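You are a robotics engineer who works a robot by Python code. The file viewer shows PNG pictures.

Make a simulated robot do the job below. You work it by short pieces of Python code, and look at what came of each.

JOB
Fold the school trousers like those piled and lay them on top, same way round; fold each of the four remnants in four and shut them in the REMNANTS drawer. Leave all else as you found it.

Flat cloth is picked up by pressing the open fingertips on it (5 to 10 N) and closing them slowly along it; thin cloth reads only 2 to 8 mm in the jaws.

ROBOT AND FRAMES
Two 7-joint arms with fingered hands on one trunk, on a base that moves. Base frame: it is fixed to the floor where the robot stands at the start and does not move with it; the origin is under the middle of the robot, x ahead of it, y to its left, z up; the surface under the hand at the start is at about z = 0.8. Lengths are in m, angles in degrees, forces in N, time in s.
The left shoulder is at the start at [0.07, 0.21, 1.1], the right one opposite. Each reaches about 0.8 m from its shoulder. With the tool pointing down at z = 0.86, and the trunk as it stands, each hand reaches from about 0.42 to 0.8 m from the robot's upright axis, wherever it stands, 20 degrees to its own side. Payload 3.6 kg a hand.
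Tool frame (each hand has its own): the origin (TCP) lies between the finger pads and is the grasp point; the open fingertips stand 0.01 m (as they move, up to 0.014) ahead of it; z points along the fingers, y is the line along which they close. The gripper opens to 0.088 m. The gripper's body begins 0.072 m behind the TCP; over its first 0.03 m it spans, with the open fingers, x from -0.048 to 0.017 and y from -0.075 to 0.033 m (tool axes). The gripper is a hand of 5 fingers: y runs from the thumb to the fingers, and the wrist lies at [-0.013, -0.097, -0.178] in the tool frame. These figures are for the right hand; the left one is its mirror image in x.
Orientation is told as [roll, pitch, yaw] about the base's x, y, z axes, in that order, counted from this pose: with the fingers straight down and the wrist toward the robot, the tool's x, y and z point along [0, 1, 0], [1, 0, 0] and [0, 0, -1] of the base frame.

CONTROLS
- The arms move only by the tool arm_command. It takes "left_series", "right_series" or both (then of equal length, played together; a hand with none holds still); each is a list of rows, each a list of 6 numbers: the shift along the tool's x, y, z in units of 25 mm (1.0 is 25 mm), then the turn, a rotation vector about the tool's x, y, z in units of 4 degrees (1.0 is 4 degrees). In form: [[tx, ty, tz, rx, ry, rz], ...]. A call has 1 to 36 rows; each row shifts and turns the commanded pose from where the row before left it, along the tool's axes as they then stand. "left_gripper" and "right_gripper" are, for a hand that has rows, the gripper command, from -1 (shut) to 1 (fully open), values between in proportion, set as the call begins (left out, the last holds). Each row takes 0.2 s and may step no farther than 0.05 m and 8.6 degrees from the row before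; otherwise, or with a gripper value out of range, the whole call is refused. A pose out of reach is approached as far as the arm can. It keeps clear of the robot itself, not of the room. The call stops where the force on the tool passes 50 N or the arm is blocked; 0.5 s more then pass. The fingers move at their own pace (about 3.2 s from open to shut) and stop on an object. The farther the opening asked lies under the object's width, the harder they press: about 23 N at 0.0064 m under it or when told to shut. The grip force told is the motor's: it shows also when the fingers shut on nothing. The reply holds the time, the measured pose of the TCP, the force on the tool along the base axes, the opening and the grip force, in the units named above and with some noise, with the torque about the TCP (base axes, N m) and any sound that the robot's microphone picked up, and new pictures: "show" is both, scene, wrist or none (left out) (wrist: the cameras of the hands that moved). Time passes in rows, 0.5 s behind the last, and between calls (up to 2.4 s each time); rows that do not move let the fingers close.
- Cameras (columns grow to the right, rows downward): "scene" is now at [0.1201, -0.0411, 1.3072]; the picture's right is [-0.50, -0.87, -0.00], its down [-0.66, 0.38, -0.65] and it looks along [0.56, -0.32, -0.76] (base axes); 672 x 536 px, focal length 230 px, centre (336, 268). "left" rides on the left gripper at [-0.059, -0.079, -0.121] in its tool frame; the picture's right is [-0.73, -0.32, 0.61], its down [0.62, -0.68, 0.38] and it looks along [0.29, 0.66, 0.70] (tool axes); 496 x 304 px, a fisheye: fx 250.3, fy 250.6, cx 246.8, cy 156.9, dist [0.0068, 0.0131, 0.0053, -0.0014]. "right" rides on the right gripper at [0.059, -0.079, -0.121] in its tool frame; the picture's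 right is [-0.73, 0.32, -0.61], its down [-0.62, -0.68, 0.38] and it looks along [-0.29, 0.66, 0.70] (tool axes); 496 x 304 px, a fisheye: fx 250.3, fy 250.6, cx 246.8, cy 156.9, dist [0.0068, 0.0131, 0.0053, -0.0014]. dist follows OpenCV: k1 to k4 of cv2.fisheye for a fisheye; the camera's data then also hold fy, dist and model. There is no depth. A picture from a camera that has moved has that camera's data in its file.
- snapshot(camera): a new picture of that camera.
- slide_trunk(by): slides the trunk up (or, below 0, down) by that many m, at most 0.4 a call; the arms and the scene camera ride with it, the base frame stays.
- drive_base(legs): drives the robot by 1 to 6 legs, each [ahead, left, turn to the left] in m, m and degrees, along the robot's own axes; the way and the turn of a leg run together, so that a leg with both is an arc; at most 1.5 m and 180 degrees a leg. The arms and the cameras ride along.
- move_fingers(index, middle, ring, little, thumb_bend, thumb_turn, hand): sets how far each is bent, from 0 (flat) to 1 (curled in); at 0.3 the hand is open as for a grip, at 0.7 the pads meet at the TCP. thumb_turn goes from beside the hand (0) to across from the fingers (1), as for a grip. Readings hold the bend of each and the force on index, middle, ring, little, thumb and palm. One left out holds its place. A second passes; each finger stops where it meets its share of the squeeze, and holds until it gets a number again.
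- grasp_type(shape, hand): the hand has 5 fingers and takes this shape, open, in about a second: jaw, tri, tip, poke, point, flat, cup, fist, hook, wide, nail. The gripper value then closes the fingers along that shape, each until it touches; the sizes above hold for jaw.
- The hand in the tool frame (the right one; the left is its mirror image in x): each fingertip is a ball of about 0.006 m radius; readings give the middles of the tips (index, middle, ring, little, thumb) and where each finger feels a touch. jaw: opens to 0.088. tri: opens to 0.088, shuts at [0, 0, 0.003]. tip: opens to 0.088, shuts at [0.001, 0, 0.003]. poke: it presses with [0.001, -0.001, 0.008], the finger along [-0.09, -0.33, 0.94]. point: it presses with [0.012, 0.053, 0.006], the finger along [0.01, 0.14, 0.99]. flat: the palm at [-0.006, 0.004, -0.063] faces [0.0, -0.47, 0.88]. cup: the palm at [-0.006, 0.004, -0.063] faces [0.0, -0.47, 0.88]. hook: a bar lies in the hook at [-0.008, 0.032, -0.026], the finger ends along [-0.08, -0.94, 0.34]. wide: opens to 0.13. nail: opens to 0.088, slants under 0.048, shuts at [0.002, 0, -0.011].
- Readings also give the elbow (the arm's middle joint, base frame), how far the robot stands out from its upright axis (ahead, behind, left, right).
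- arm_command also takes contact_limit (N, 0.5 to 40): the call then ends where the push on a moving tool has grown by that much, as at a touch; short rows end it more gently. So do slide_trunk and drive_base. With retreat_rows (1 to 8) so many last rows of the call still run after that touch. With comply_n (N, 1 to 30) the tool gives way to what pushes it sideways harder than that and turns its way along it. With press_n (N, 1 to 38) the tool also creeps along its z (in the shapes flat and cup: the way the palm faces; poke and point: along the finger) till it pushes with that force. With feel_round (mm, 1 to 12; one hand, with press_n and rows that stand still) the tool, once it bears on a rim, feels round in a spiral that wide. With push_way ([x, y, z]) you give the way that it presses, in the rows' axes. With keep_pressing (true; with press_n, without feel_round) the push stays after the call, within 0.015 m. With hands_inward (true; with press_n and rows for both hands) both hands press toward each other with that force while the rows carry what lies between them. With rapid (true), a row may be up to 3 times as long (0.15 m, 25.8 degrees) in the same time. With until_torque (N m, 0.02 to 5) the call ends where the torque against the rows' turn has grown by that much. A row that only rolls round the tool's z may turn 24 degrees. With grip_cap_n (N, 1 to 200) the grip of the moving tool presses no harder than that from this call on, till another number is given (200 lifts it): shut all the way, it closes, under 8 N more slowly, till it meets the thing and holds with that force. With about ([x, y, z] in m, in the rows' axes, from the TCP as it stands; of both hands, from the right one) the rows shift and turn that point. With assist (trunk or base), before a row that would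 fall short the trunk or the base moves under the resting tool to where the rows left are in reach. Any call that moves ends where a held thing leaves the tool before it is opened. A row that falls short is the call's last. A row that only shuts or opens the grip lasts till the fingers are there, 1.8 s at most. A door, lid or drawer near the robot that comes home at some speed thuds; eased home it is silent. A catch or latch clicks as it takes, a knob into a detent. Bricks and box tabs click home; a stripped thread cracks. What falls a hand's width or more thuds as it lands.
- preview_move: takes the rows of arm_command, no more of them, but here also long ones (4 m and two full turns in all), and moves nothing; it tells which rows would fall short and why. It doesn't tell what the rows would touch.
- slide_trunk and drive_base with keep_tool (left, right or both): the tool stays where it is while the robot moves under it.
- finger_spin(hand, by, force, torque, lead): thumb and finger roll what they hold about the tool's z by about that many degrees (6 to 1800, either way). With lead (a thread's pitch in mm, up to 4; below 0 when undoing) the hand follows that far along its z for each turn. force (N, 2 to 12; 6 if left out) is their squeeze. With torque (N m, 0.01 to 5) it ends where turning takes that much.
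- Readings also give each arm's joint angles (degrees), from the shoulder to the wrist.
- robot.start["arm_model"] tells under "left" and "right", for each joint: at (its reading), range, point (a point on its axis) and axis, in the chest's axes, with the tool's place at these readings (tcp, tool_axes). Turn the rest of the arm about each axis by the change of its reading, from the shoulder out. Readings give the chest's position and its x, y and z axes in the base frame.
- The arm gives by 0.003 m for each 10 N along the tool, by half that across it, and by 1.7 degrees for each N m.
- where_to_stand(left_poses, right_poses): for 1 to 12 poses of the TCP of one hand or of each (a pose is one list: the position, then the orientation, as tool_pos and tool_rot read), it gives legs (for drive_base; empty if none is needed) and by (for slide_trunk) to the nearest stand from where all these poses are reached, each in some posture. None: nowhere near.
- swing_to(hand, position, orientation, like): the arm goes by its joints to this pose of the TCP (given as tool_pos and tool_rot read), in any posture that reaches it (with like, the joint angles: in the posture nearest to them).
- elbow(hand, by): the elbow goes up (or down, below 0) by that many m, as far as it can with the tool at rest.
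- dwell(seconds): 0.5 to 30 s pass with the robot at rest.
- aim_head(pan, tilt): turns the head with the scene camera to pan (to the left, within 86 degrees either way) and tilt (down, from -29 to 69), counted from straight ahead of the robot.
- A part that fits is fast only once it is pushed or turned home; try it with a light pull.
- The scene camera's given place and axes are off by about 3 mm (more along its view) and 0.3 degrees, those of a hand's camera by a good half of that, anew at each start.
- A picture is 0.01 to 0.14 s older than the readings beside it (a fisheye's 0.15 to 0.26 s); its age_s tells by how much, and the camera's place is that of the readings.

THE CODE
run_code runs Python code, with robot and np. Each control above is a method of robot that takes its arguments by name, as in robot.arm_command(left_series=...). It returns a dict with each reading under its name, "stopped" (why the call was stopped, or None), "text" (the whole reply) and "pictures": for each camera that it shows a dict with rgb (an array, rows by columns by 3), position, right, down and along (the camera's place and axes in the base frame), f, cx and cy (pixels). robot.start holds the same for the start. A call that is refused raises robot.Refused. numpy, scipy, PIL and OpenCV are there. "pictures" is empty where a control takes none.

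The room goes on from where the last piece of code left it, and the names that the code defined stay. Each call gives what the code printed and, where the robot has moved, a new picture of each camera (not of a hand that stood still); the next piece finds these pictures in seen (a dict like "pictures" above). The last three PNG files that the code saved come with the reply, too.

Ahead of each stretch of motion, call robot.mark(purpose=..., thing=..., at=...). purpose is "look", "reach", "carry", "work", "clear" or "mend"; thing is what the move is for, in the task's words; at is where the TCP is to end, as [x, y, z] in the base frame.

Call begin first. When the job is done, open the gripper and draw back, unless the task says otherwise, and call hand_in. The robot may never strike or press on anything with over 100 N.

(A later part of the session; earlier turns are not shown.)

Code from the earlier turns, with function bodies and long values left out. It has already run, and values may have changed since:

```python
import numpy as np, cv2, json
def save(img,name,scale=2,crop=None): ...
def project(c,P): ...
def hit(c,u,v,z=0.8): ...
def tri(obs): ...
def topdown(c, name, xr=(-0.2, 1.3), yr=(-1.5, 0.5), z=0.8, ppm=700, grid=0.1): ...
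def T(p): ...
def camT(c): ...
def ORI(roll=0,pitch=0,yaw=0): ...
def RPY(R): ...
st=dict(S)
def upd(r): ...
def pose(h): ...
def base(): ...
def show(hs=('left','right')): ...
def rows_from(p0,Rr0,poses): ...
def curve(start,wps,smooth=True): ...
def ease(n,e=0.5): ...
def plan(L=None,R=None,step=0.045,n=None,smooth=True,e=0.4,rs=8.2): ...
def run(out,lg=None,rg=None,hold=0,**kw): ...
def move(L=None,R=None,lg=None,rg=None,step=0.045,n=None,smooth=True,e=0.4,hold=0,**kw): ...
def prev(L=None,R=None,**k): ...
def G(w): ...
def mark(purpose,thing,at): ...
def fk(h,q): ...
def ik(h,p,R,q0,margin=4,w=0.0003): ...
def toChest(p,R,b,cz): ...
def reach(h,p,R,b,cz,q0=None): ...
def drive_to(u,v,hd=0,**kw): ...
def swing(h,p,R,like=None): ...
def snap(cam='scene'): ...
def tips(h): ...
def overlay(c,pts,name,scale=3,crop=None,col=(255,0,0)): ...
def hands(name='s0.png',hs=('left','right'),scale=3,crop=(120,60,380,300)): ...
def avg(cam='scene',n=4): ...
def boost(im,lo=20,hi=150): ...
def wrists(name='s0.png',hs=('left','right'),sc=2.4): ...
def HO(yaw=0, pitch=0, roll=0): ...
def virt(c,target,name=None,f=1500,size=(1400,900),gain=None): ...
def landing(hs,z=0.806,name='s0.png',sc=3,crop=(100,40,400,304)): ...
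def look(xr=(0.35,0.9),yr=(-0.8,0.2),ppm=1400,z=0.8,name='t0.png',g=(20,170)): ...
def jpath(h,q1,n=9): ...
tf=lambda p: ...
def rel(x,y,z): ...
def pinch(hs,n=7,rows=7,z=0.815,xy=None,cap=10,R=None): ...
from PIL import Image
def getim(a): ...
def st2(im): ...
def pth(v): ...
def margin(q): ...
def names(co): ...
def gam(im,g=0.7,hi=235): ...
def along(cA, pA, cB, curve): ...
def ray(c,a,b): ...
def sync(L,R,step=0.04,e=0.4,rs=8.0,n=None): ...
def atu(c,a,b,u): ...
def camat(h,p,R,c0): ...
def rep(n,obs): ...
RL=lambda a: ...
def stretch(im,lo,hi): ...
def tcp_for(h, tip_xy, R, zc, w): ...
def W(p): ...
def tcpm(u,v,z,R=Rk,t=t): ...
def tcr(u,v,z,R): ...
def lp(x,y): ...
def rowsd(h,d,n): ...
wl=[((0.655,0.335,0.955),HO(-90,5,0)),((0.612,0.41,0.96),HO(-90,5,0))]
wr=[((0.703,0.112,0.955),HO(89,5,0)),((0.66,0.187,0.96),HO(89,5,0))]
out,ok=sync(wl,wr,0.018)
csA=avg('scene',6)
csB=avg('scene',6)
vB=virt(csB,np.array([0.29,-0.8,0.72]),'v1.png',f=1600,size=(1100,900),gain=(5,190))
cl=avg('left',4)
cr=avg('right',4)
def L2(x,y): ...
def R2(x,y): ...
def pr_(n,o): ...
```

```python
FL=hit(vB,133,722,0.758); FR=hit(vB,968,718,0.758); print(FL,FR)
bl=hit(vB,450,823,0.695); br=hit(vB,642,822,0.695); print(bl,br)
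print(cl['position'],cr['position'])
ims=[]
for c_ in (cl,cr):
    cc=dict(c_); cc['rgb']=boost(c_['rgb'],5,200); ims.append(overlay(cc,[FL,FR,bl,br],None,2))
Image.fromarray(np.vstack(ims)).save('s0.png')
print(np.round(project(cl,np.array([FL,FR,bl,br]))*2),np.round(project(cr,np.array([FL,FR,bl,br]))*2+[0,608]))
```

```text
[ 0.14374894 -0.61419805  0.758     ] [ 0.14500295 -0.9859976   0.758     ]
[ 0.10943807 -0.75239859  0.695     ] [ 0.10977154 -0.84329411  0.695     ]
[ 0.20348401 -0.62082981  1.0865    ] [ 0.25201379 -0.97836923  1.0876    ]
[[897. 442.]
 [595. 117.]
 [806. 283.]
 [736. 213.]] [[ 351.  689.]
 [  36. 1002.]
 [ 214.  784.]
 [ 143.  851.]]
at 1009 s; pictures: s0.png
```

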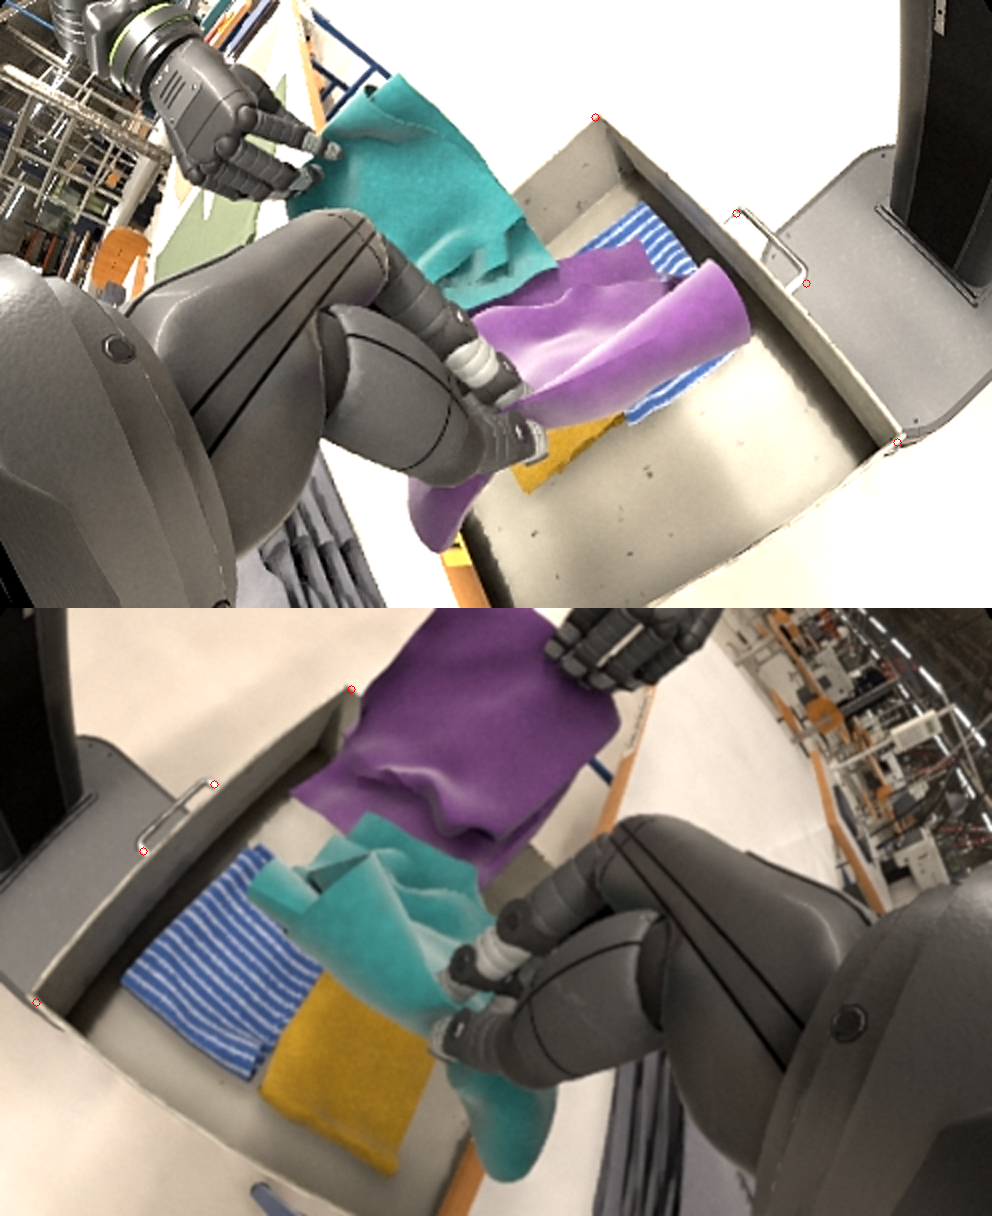

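```python
def ray(c,a,b):
    if c.get('dist') is not None:
        x=(a-c['cx'])/c['f']; y=(b-c['cy'])/c.get('fy',c['f']); rd=np.hypot(x,y); th=rd; k=c['dist']
        for _ in range(12): th=rd/(1+k[0]*th**2+k[1]*th**4+k[2]*th**6+k[3]*th**8)
        s=np.sin(th)/max(rd,1e-9); d=np.cos(th)*c['along']+s*x*c['right']+s*y*c['down']
    else:
        d=c['along']+(a-c['cx'])/c['f']*c['right']+(b-c['cy'])/c['f']*c['down']
    return d/np.linalg.norm(d)
pr_('FL top',[(vB,133,722),L2(903,436),R2(347,688)])
pr_('FR top',[(vB,968,718),L2(600,117),R2(30,996)])
pr_('blue near right',[(vB,812,712),L2(641,203),R2(124,982)])
pr_('blue far right',[(vB,808,468),R2(252,1078)])
pr_('P corner',[(vB,540,545),L2(637,239),R2(290,793)])
wl=[((0.264,-0.688,0.90),HO(-90,10,0)),((0.266,-0.689,0.815),HO(-90,16,0))]
wr=[((0.312,-0.921,0.905),HO(89,10,0)),((0.314,-0.931,0.825),HO(89,15,0))]
out,ok=sync(wl+[((0.266,-0.672,0.685),HO(-90,18,0))],wr+[((0.314,-0.924,0.70),HO(89,16,0))],0.018)
if ok:
    out,ok=sync(wl,wr,0.018)
    mark('carry','purple and teal remnants',(0.314,-0.924,0.70))
    run(out); show()
    csB=avg('scene',6); cl=avg('left',3); cr=avg('right',3)
    vB=virt(csB,np.array([0.29,-0.8,0.72]),'v1.png',f=1900,size=(1100,900),gain=(5,170))
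    wrists(sc=2)
```

```text
FL top [ 0.1408 -0.6153  0.7589] [(np.float64(1.4), np.float64(6.2)), (np.float64(-1.4), np.float64(0.5)), (np.float64(0.9), np.float64(-0.4))]
FR top [ 0.1421 -0.9849  0.7578] [(np.float64(-1.9), np.float64(6.5)), (np.float64(-0.9), np.float64(-0.9)), (np.float64(2.0), np.float64(1.0))]
blue near right [ 0.1657 -0.9303  0.6808] [(np.float64(1.7), np.float64(0.0)), (np.float64(0.2), np.float64(-0.0)), (np.float64(0.4), np.float64(-0.2))]
blue far right [ 0.2881 -0.9323  0.7   ] [(np.float64(-0.2), np.float64(-0.2)), (np.float64(-0.1), np.float64(0.0))]
P corner [ 0.198  -0.7979  0.8301] [(np.float64(5.2), np.float64(8.8)), (np.float64(-0.8), np.float64(0.4)), (np.float64(2.8), np.float64(-0.4))]
19 rows; dist [0.229 0.232 0.234 0.236 0.238 0.241 0.243 0.245 0.246 0.247 0.247 0.248
 0.25  0.251 0.253 0.254 0.255 0.256 0.257] every row is in reach
10 rows; dist [0.229 0.232 0.235 0.237 0.24  0.242 0.244 0.245 0.246 0.247] every row is in reach
t 1011.8 stopped None base [-0.142 -0.794  0.249] chest z 1.2618
  left [ 0.266  -0.6896  0.8152] [ -0.2  16.  -90.2] F [-0.7 -0.6  1.6] open 0.0 grip 12.7 ff [0.0, 0.1, 0.0, 0.0, 0.0, 0.1] q [61.0, 39.2, -98.6, 99.2, 72.4, -49.4, -28.6]
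  right [ 0.3134 -0.9321  0.8252] [ 0.1 15.  89. ] F [0.5 0.5 0.1] open 0.0 grip 13.1 ff [0.0, 0.0, 0.1, 0.0, 0.1, 0.0] q [55.0, 41.3, -84.5, 91.1, -101.7, 56.0, 137.0]
at 1012 s; pictures: scene, right, left, v1.png, s0.png
```

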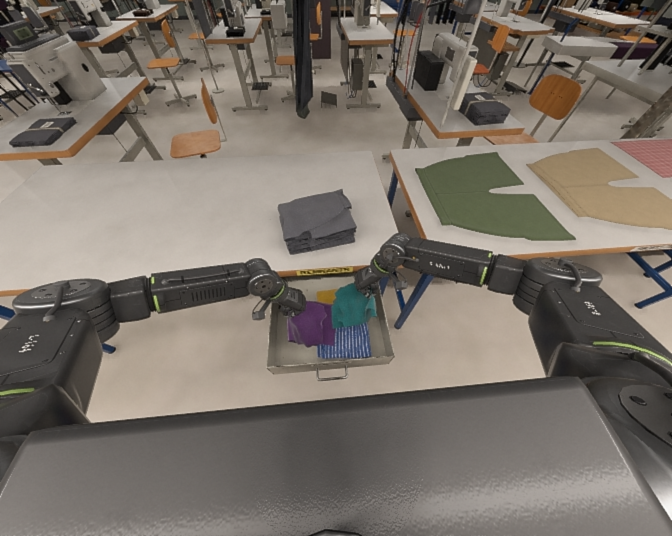

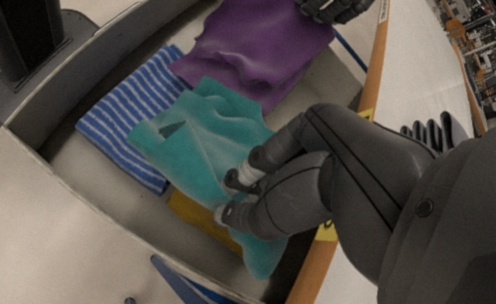

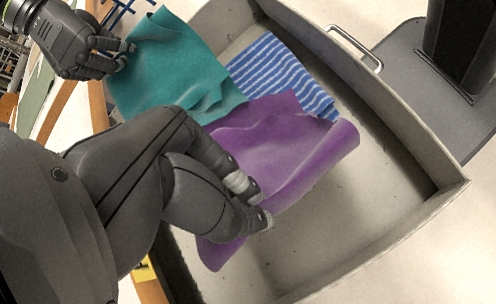

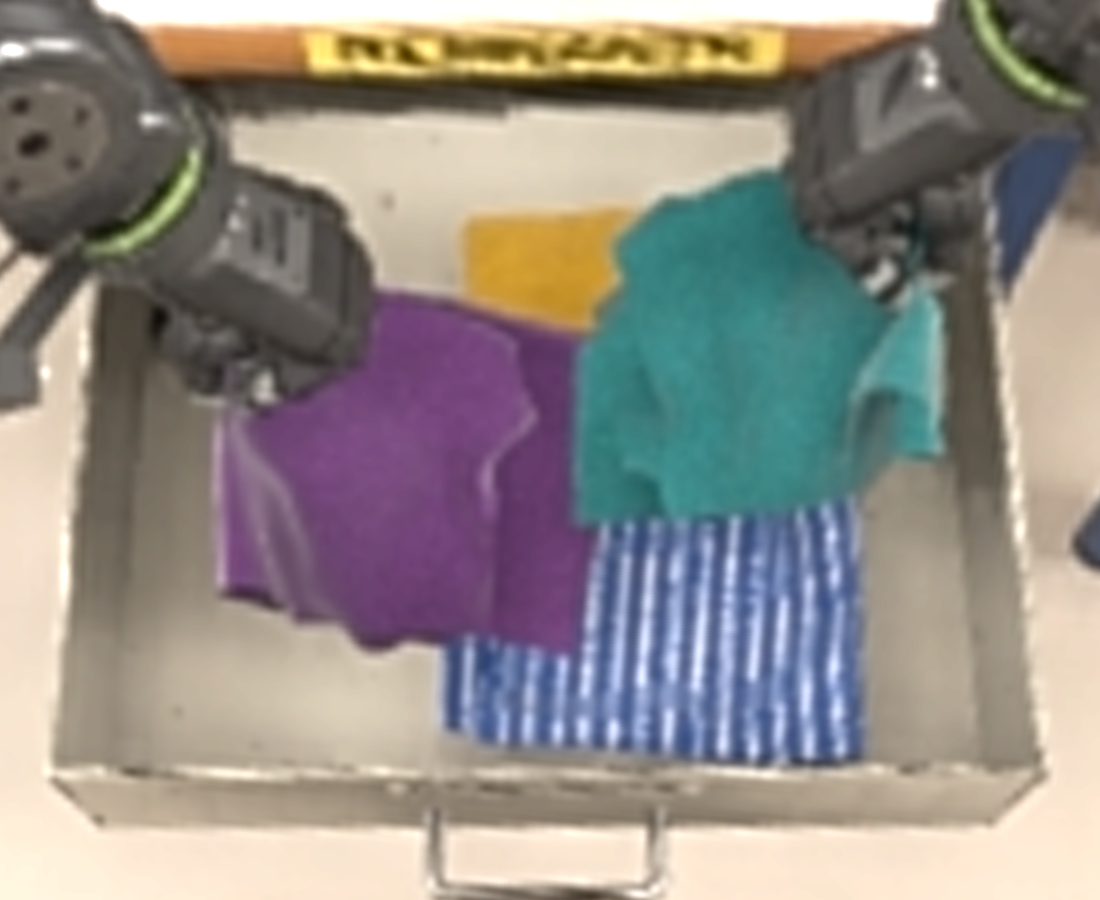

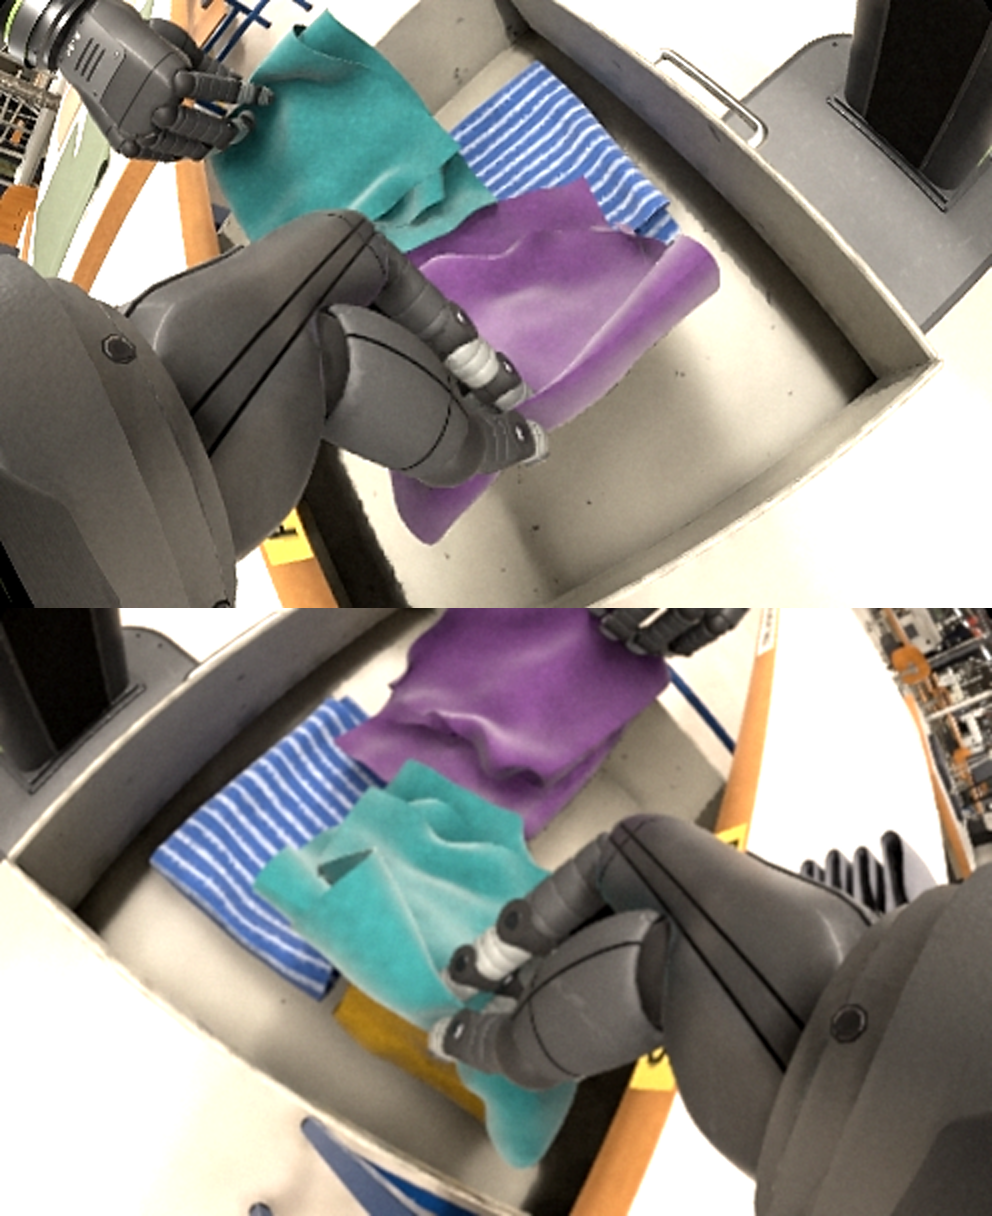

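```python
wl=[((0.267,-0.679,0.76),HO(-90,17,0)),((0.267,-0.673,0.712),HO(-90,18,0))]
wr=[((0.315,-0.927,0.778),HO(89,16,0)),((0.315,-0.924,0.732),HO(89,16,0))]
out,ok=sync(wl,wr,0.014)
if ok:
    run(out); show()
    csB=avg('scene',6); cl=avg('left',3); cr=avg('right',3)
    vB=virt(csB,np.array([0.29,-0.8,0.70]),'v1.png',f=1900,size=(1100,900),gain=(5,170))
    wrists(sc=2)
```

```text
9 rows; dist [0.248 0.25  0.251 0.252 0.253 0.254 0.255 0.256 0.256] every row is in reach
t 1014.5 stopped None base [-0.142 -0.794  0.249] chest z 1.2618
  left [ 0.2678 -0.6726  0.7122] [  0.1  18.1 -90.2] F [-0.5 -0.9  2. ] open 0.0 grip 12.9 ff [0.0, 0.0, 0.0, 0.1, 0.0, 0.0] q [51.3, 31.9, -100.0, 79.5, 72.3, -40.8, -39.2]
  right [ 0.3159 -0.9236  0.7318] [-0.  15.9 89. ] F [ 0.7  0.2 -0.7] open 0.0 grip 13.2 ff [0.0, 0.1, 0.0, 0.0, 0.0, 0.0] q [47.7, 31.3, -85.8, 72.3, -102.4, 48.3, 127.6]
at 1015 s; pictures: scene, right, left, v1.png, s0.png
```

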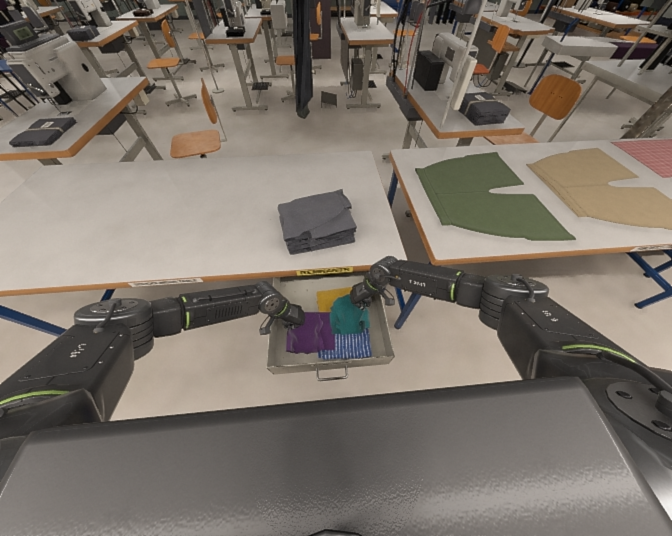

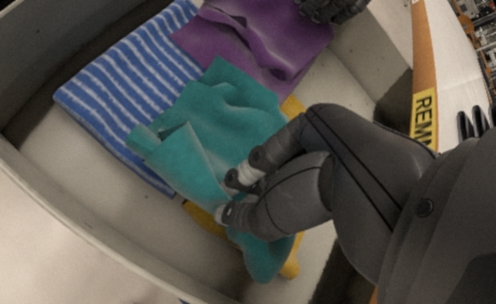

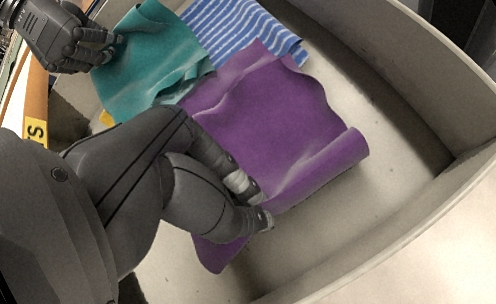

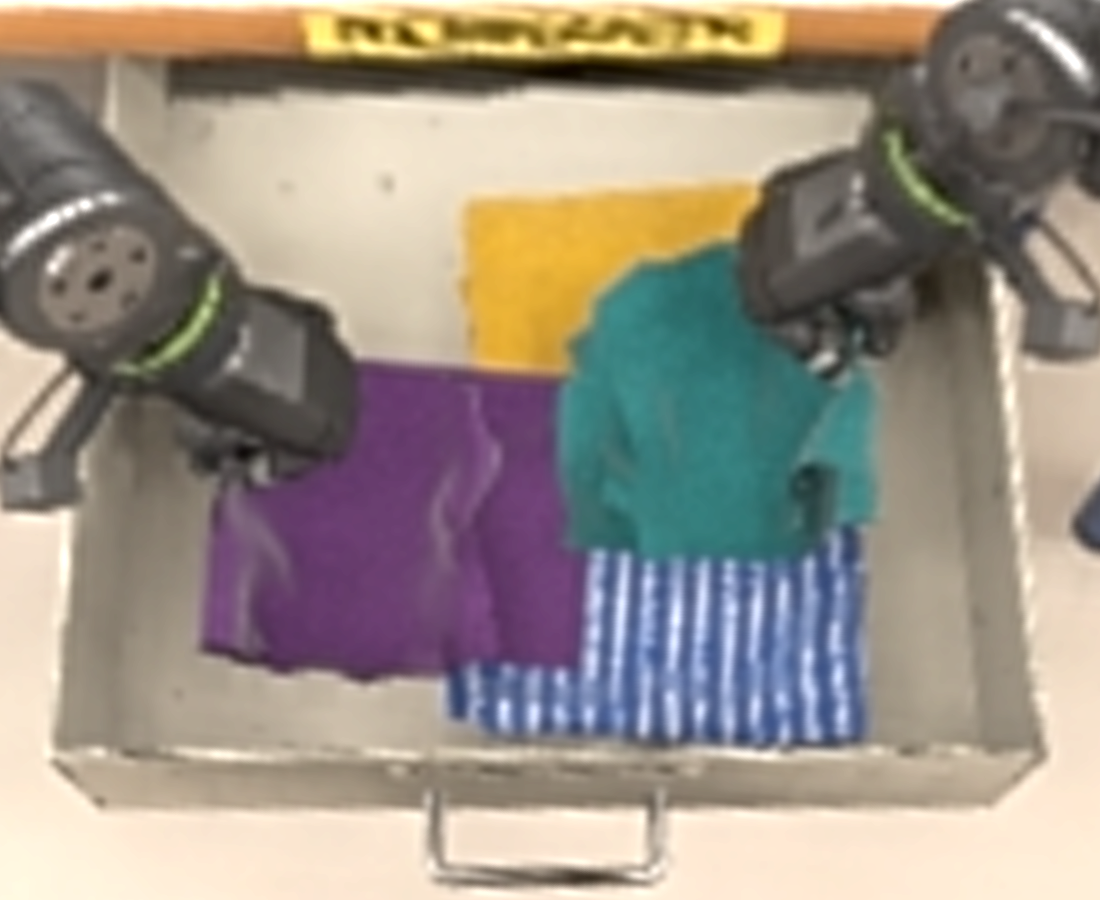

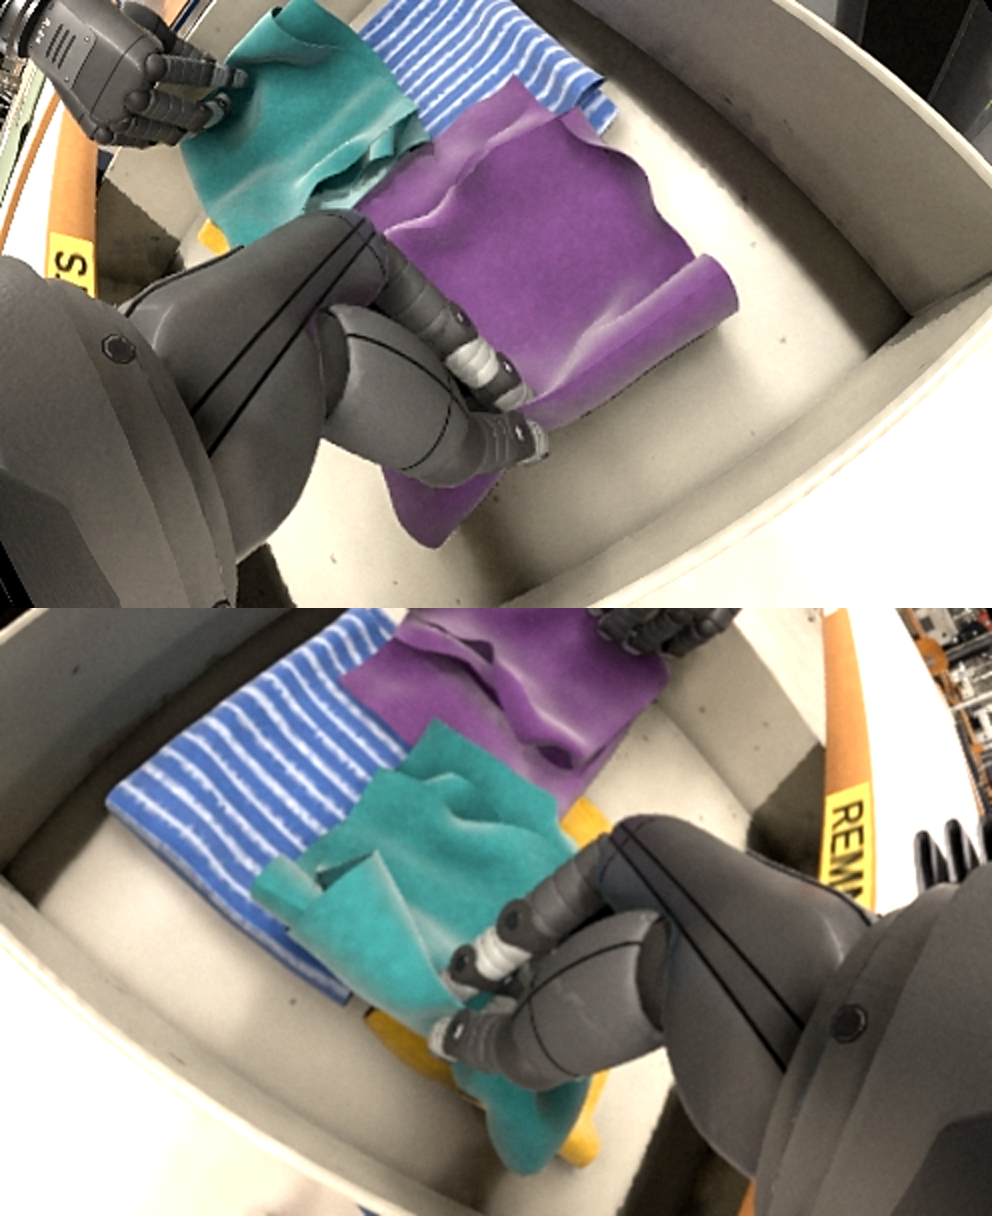

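```python
move(L=[((0.267,-0.672,0.684),HO(-90,16,0))],R=[((0.315,-0.925,0.708),HO(89,14,0))],step=0.008,contact_limit=4)
show()
pl,_=pose('left'); pr,_=pose('right')
mark('clear','purple and teal remnants',(0.315,-0.915,0.78))
move(L=[(pl+[0,0,0.003],HO(-90,14,0))],R=[(pr+[0,0,0.003],HO(89,12,0))],lg=G(0.04),rg=G(0.04),n=7)
show()
csB=avg('scene',6); cl=avg('left',3); cr=avg('right',3)
vB=virt(csB,np.array([0.29,-0.8,0.70]),'v1.png',f=1900,size=(1100,900),gain=(5,170))
wrists(sc=2)
```

```text
t 1016.9 stopped None base [-0.142 -0.794  0.249] chest z 1.2618
  left [ 0.2668 -0.6729  0.6838] [  0.   16.2 -90. ] F [-0.5 -0.5  2. ] open 0.0 grip 13.0 ff [0.1, 0.0, 0.1, 0.0, 0.0, 0.0] q [47.7, 29.5, -98.8, 72.3, 76.7, -37.0, -46.8]
  right [ 0.3154 -0.9251  0.7076] [-0.2 14.1 88.9] F [ 0.2 -0.   0.4] open 0.0 grip 12.5 ff [0.0, 0.1, 0.0, 0.0, 0.1, 0.1] q [45.0, 29.2, -84.5, 66.2, -99.1, 45.4, 120.9]
t 1018.9 stopped None base [-0.142 -0.794  0.249] chest z 1.2625
  left [ 0.267  -0.6733  0.6866] [  0.4  13.8 -89.9] F [-0.6 -0.3  1. ] open 0.0382 grip 0.0 ff [0.0, 0.1, 0.0, 0.0, 0.0, 0.0] q [47.8, 30.6, -99.1, 72.8, 80.2, -34.9, -50.0]
  right [ 0.3151 -0.9249  0.7111] [-0.1 11.9 88.9] F [0.7 0.3 0.7] open 0.0392 grip 0.1 ff [0.0, 0.0, 0.1, 0.1, 0.0, 0.0] q [44.3, 30.1, -83.1, 66.5, -96.5, 45.0, 118.0]
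at 1019 s; pictures: scene, right, left, v1.png, s0.png
```

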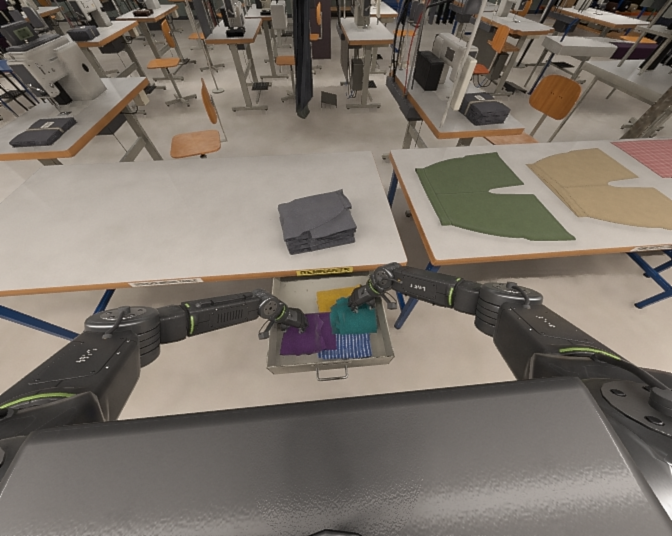

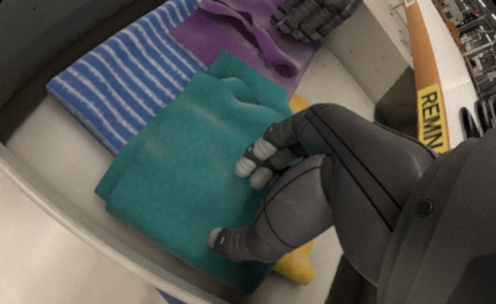

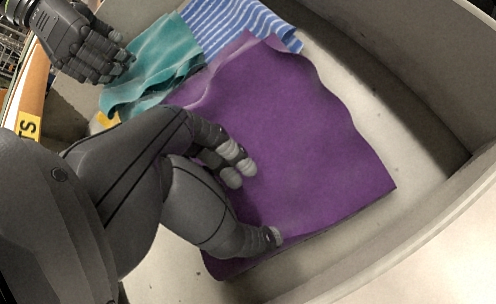

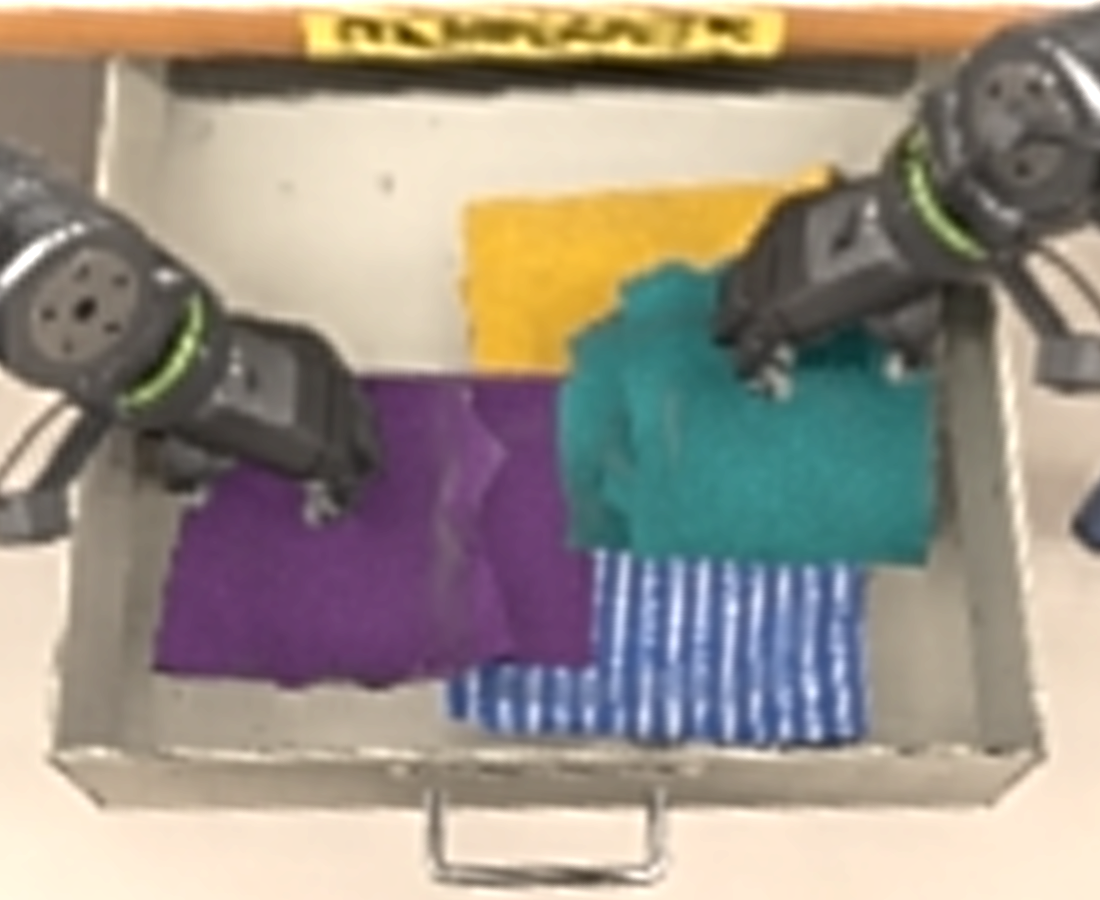

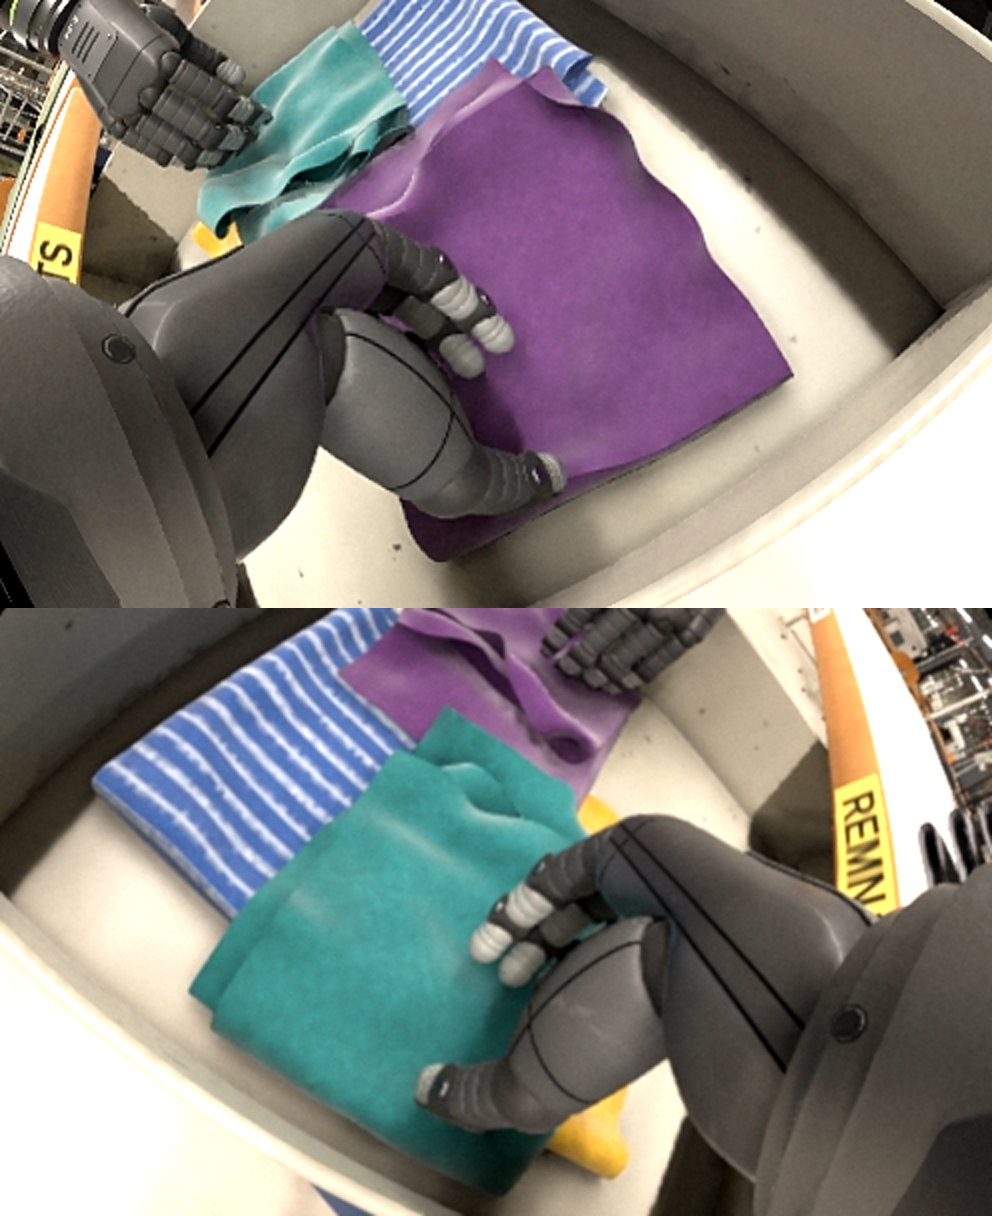

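```python
pr_('P L2 near corner',[(vB,590,662),L2(497,60),R2(340,668)])
pr_('P L4 near corner',[(vB,515,655),L2(548,68)])
pr_('P fold near',[(vB,155,668),L2(793,377)])
pr_('P fold far',[L2(440,560),R2(640,706)])
pr_('P flap far',[(vB,470,385),R2(580,750)])
pr_('T L2 near corner',[(vB,570,545),R2(449,707),L2(412,130)])
pr_('T fold near',[(vB,925,563),R2(190,992),L2(352,22)])
a=virt(cl,np.array([0.27,-0.80,0.695]),'v0.png',f=1300,size=(1200,700),gain=(5,170))
b=virt(cr,np.array([0.27,-0.80,0.695]),'v2.png',f=1300,size=(1200,700),gain=(5,130))
cc=dict(csB); cc['rgb']=boost(csB['rgb'],5,150); topdown(cc,'t0.png',xr=(0.13,0.46),yr=(-1.0,-0.6),z=0.69,ppm=2800)
```

```text
P L2 near corner [ 0.1976 -0.8166  0.6703] [(np.float64(-0.5), np.float64(13.7)), (np.float64(-3.4), np.float64(-0.1)), (np.float64(3.4), np.float64(1.6))]
P L4 near corner [ 0.1937 -0.781   0.6812] [(np.float64(-9.2), np.float64(23.3)), (np.float64(-12.4), np.float64(3.7))]
P fold near [ 0.196  -0.6325  0.6876] [(np.float64(-3.2), np.float64(2.1)), (np.float64(-2.8), np.float64(-0.9))]
P fold far [ 0.3363 -0.647   0.6665] [(np.float64(-1.8), np.float64(1.1)), (np.float64(-1.1), np.float64(-0.2))]
P flap far [ 0.3159 -0.7654  0.6911] [(np.float64(1.5), np.float64(18.3)), (np.float64(7.1), np.float64(3.1))]
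T L2 near corner [ 0.2474 -0.8066  0.6839] [(np.float64(-4.3), np.float64(10.4)), (np.float64(1.0), np.float64(2.2)), (np.float64(-3.7), np.float64(-0.2))]
T fold near [ 0.2426 -0.9641  0.669 ] [(np.float64(-0.2), np.float64(12.5)), (np.float64(3.9), np.float64(2.1)), (np.float64(-2.2), np.float64(0.2))]
at 1019 s; pictures: v0.png, v2.png, t0.png
```

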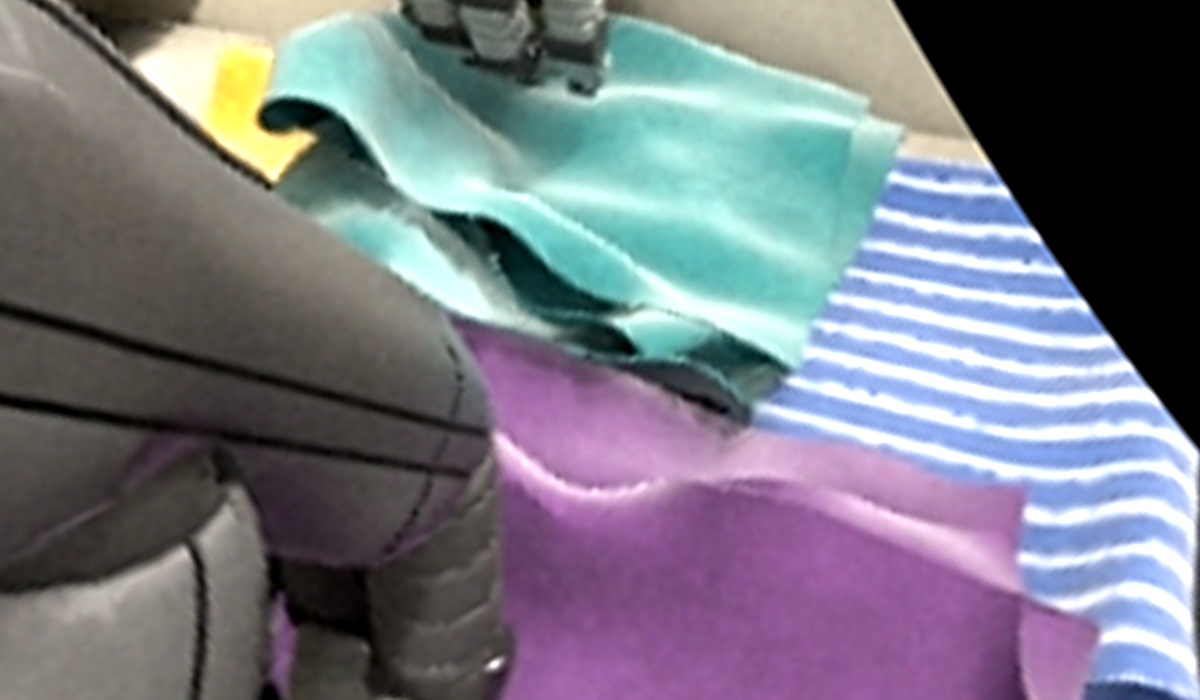

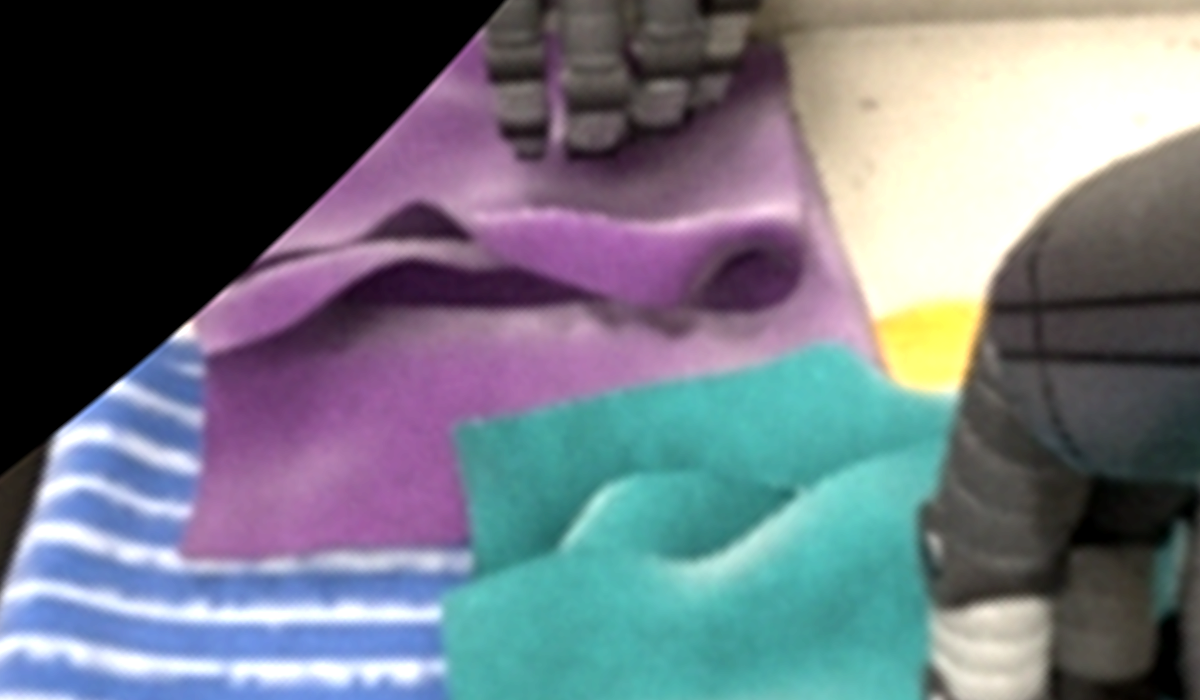

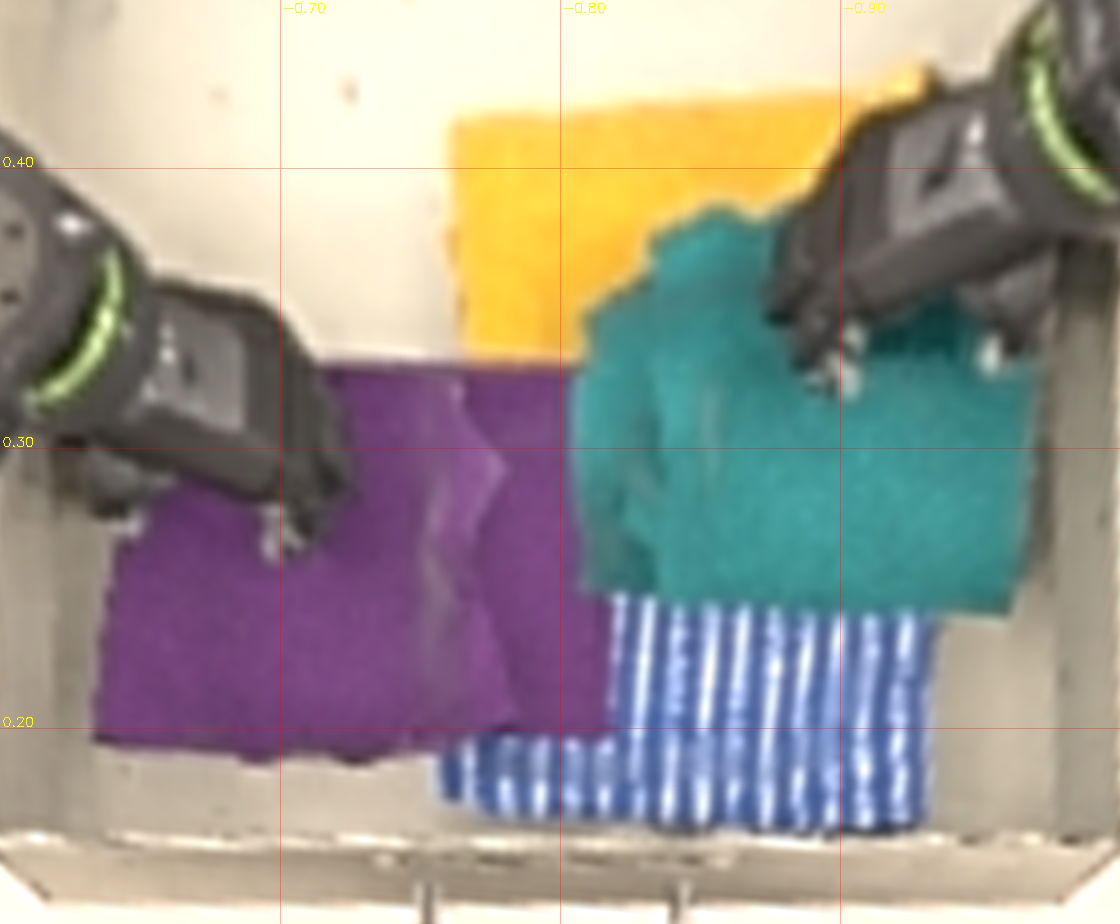

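```python
pl4=[(1095,630),(1020,592),(950,550),(880,515),(820,492),(760,480),(690,482),(600,495),(550,475),(500,435)]
pl3=[(1022,590),(960,525),(900,490),(800,468),(720,470),(640,490)]
for p in [(250,272),(350,240),(420,200),(475,240),(500,215),(650,225)]: print('L4',p,along(b,p,a,pl4))
for p in [(205,355),(290,325),(350,275),(410,258),(490,268)]: print('L3',p,along(b,p,a,pl3))
print('base corner',tri([(a,1025,488),(b,183,555)]),'T corner',tri([(a,750,420),(b,457,425)]))
print(tips('left'))
```

```text
L4 (250, 272) (np.float64(0.5), array([ 0.2046, -0.7702,  0.6939]), array([962., 557.]))
L4 (350, 240) (np.float64(0.0), array([ 0.2245, -0.7698,  0.7   ]), array([828., 495.]))
L4 (420, 200) (np.float64(0.5), array([ 0.238 , -0.7632,  0.704 ]), array([725., 481.]))
L4 (475, 240) (np.float64(0.3), array([ 0.2481, -0.7673,  0.6969]), array([664., 486.]))
L4 (500, 215) (np.float64(0.7), array([ 0.2533, -0.7617,  0.6987]), array([619., 492.]))
L4 (650, 225) (np.float64(40.9), array([ 0.279 , -0.7694,  0.6984]), array([500., 435.]))
L3 (205, 355) (np.float64(0.5), array([ 0.195 , -0.7798,  0.6816]), array([1022.,  590.]))
L3 (290, 325) (np.float64(0.7), array([ 0.2132, -0.7839,  0.6913]), array([912., 497.]))
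L3 (350, 275) (np.float64(1.5), array([ 0.2248, -0.7775,  0.6975]), array([833., 475.]))
L3 (410, 258) (np.float64(0.0), array([ 0.2358, -0.7741,  0.6982]), array([757., 469.]))
L3 (490, 268) (np.float64(1.0), array([ 0.2508, -0.7711,  0.6928]), array([653., 487.]))
base corner (array([ 0.1952143 , -0.81974872,  0.66944067]), [array([ 2.4, -0.1]), array([ 2.5, -0. ])]) T corner (array([ 0.24373274, -0.80479202,  0.6830808 ]), [array([-0.2, -0. ]), array([-0.2,  0. ])])
[[ 0.26263315 -0.69760278  0.67587666]
 [ 0.27612341 -0.69879638  0.67752536]
 [ 0.28990375 -0.69993521  0.68063106]
 [ 0.30264467 -0.70308723  0.68982582]
 [ 0.26648054 -0.64575431  0.69121236]]
at 1019 s; pictures: none, as the robot has not moved
```

```python
Rf=HO(-90,10,0)
w=[((0.262,-0.685,0.722),HO(-90,13,0)),((0.24,-0.735,0.738),HO(-90,11,0)),((0.227,-0.764,0.718),Rf),((0.226,-0.764,0.69),Rf)]
r=prev(L=w+[((0.228,-0.797,0.705),Rf)],step=0.02)
if 'every row' in r['text']:
    mark('mend','purple remnant',w[-1][0])
    move(L=w,lg=G(0.05),step=0.02)
    show(['left']); print(tips('left'))
    cl=avg('left',3); cr=avg('right',4)
    a=virt(cl,np.array([0.23,-0.77,0.69]),'v0.png',f=900,size=(1100,700),gain=(5,170))
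    b=virt(cr,np.array([0.25,-0.78,0.695]),'v2.png',f=1500,size=(1200,700),gain=(5,130))
```

```text
14 rows: every row is in reach
left fingertips at the last pose, as now bent (base frame): [[-0.084, -0.848, 0.697], [-0.071, -0.853, 0.698], [-0.058, -0.859, 0.7], [-0.047, -0.866, 0.71], [-0.061, -0.801, 0.707]]
t 1021.6 stopped None base [-0.142 -0.794  0.249] chest z 1.2624
  left [ 0.226  -0.7636  0.6908] [ -0.4  10.2 -90.2] F [-0.1 -0.3  1.4] open 0.0488 grip 0.1 ff [0.0, 0.0, 0.0, 0.0, 0.0, 0.0] q [45.7, 23.6, -100.3, 77.5, 67.5, -33.8, -32.6]
[[ 0.2206546  -0.79346981  0.68139171]
 [ 0.23456129 -0.79346946  0.68231579]
 [ 0.24947814 -0.79437979  0.68489826]
 [ 0.26144367 -0.79776762  0.6950815 ]
 [ 0.22542362 -0.73237357  0.69357349]]
at 1022 s; pictures: scene, left, v0.png, v2.png
```

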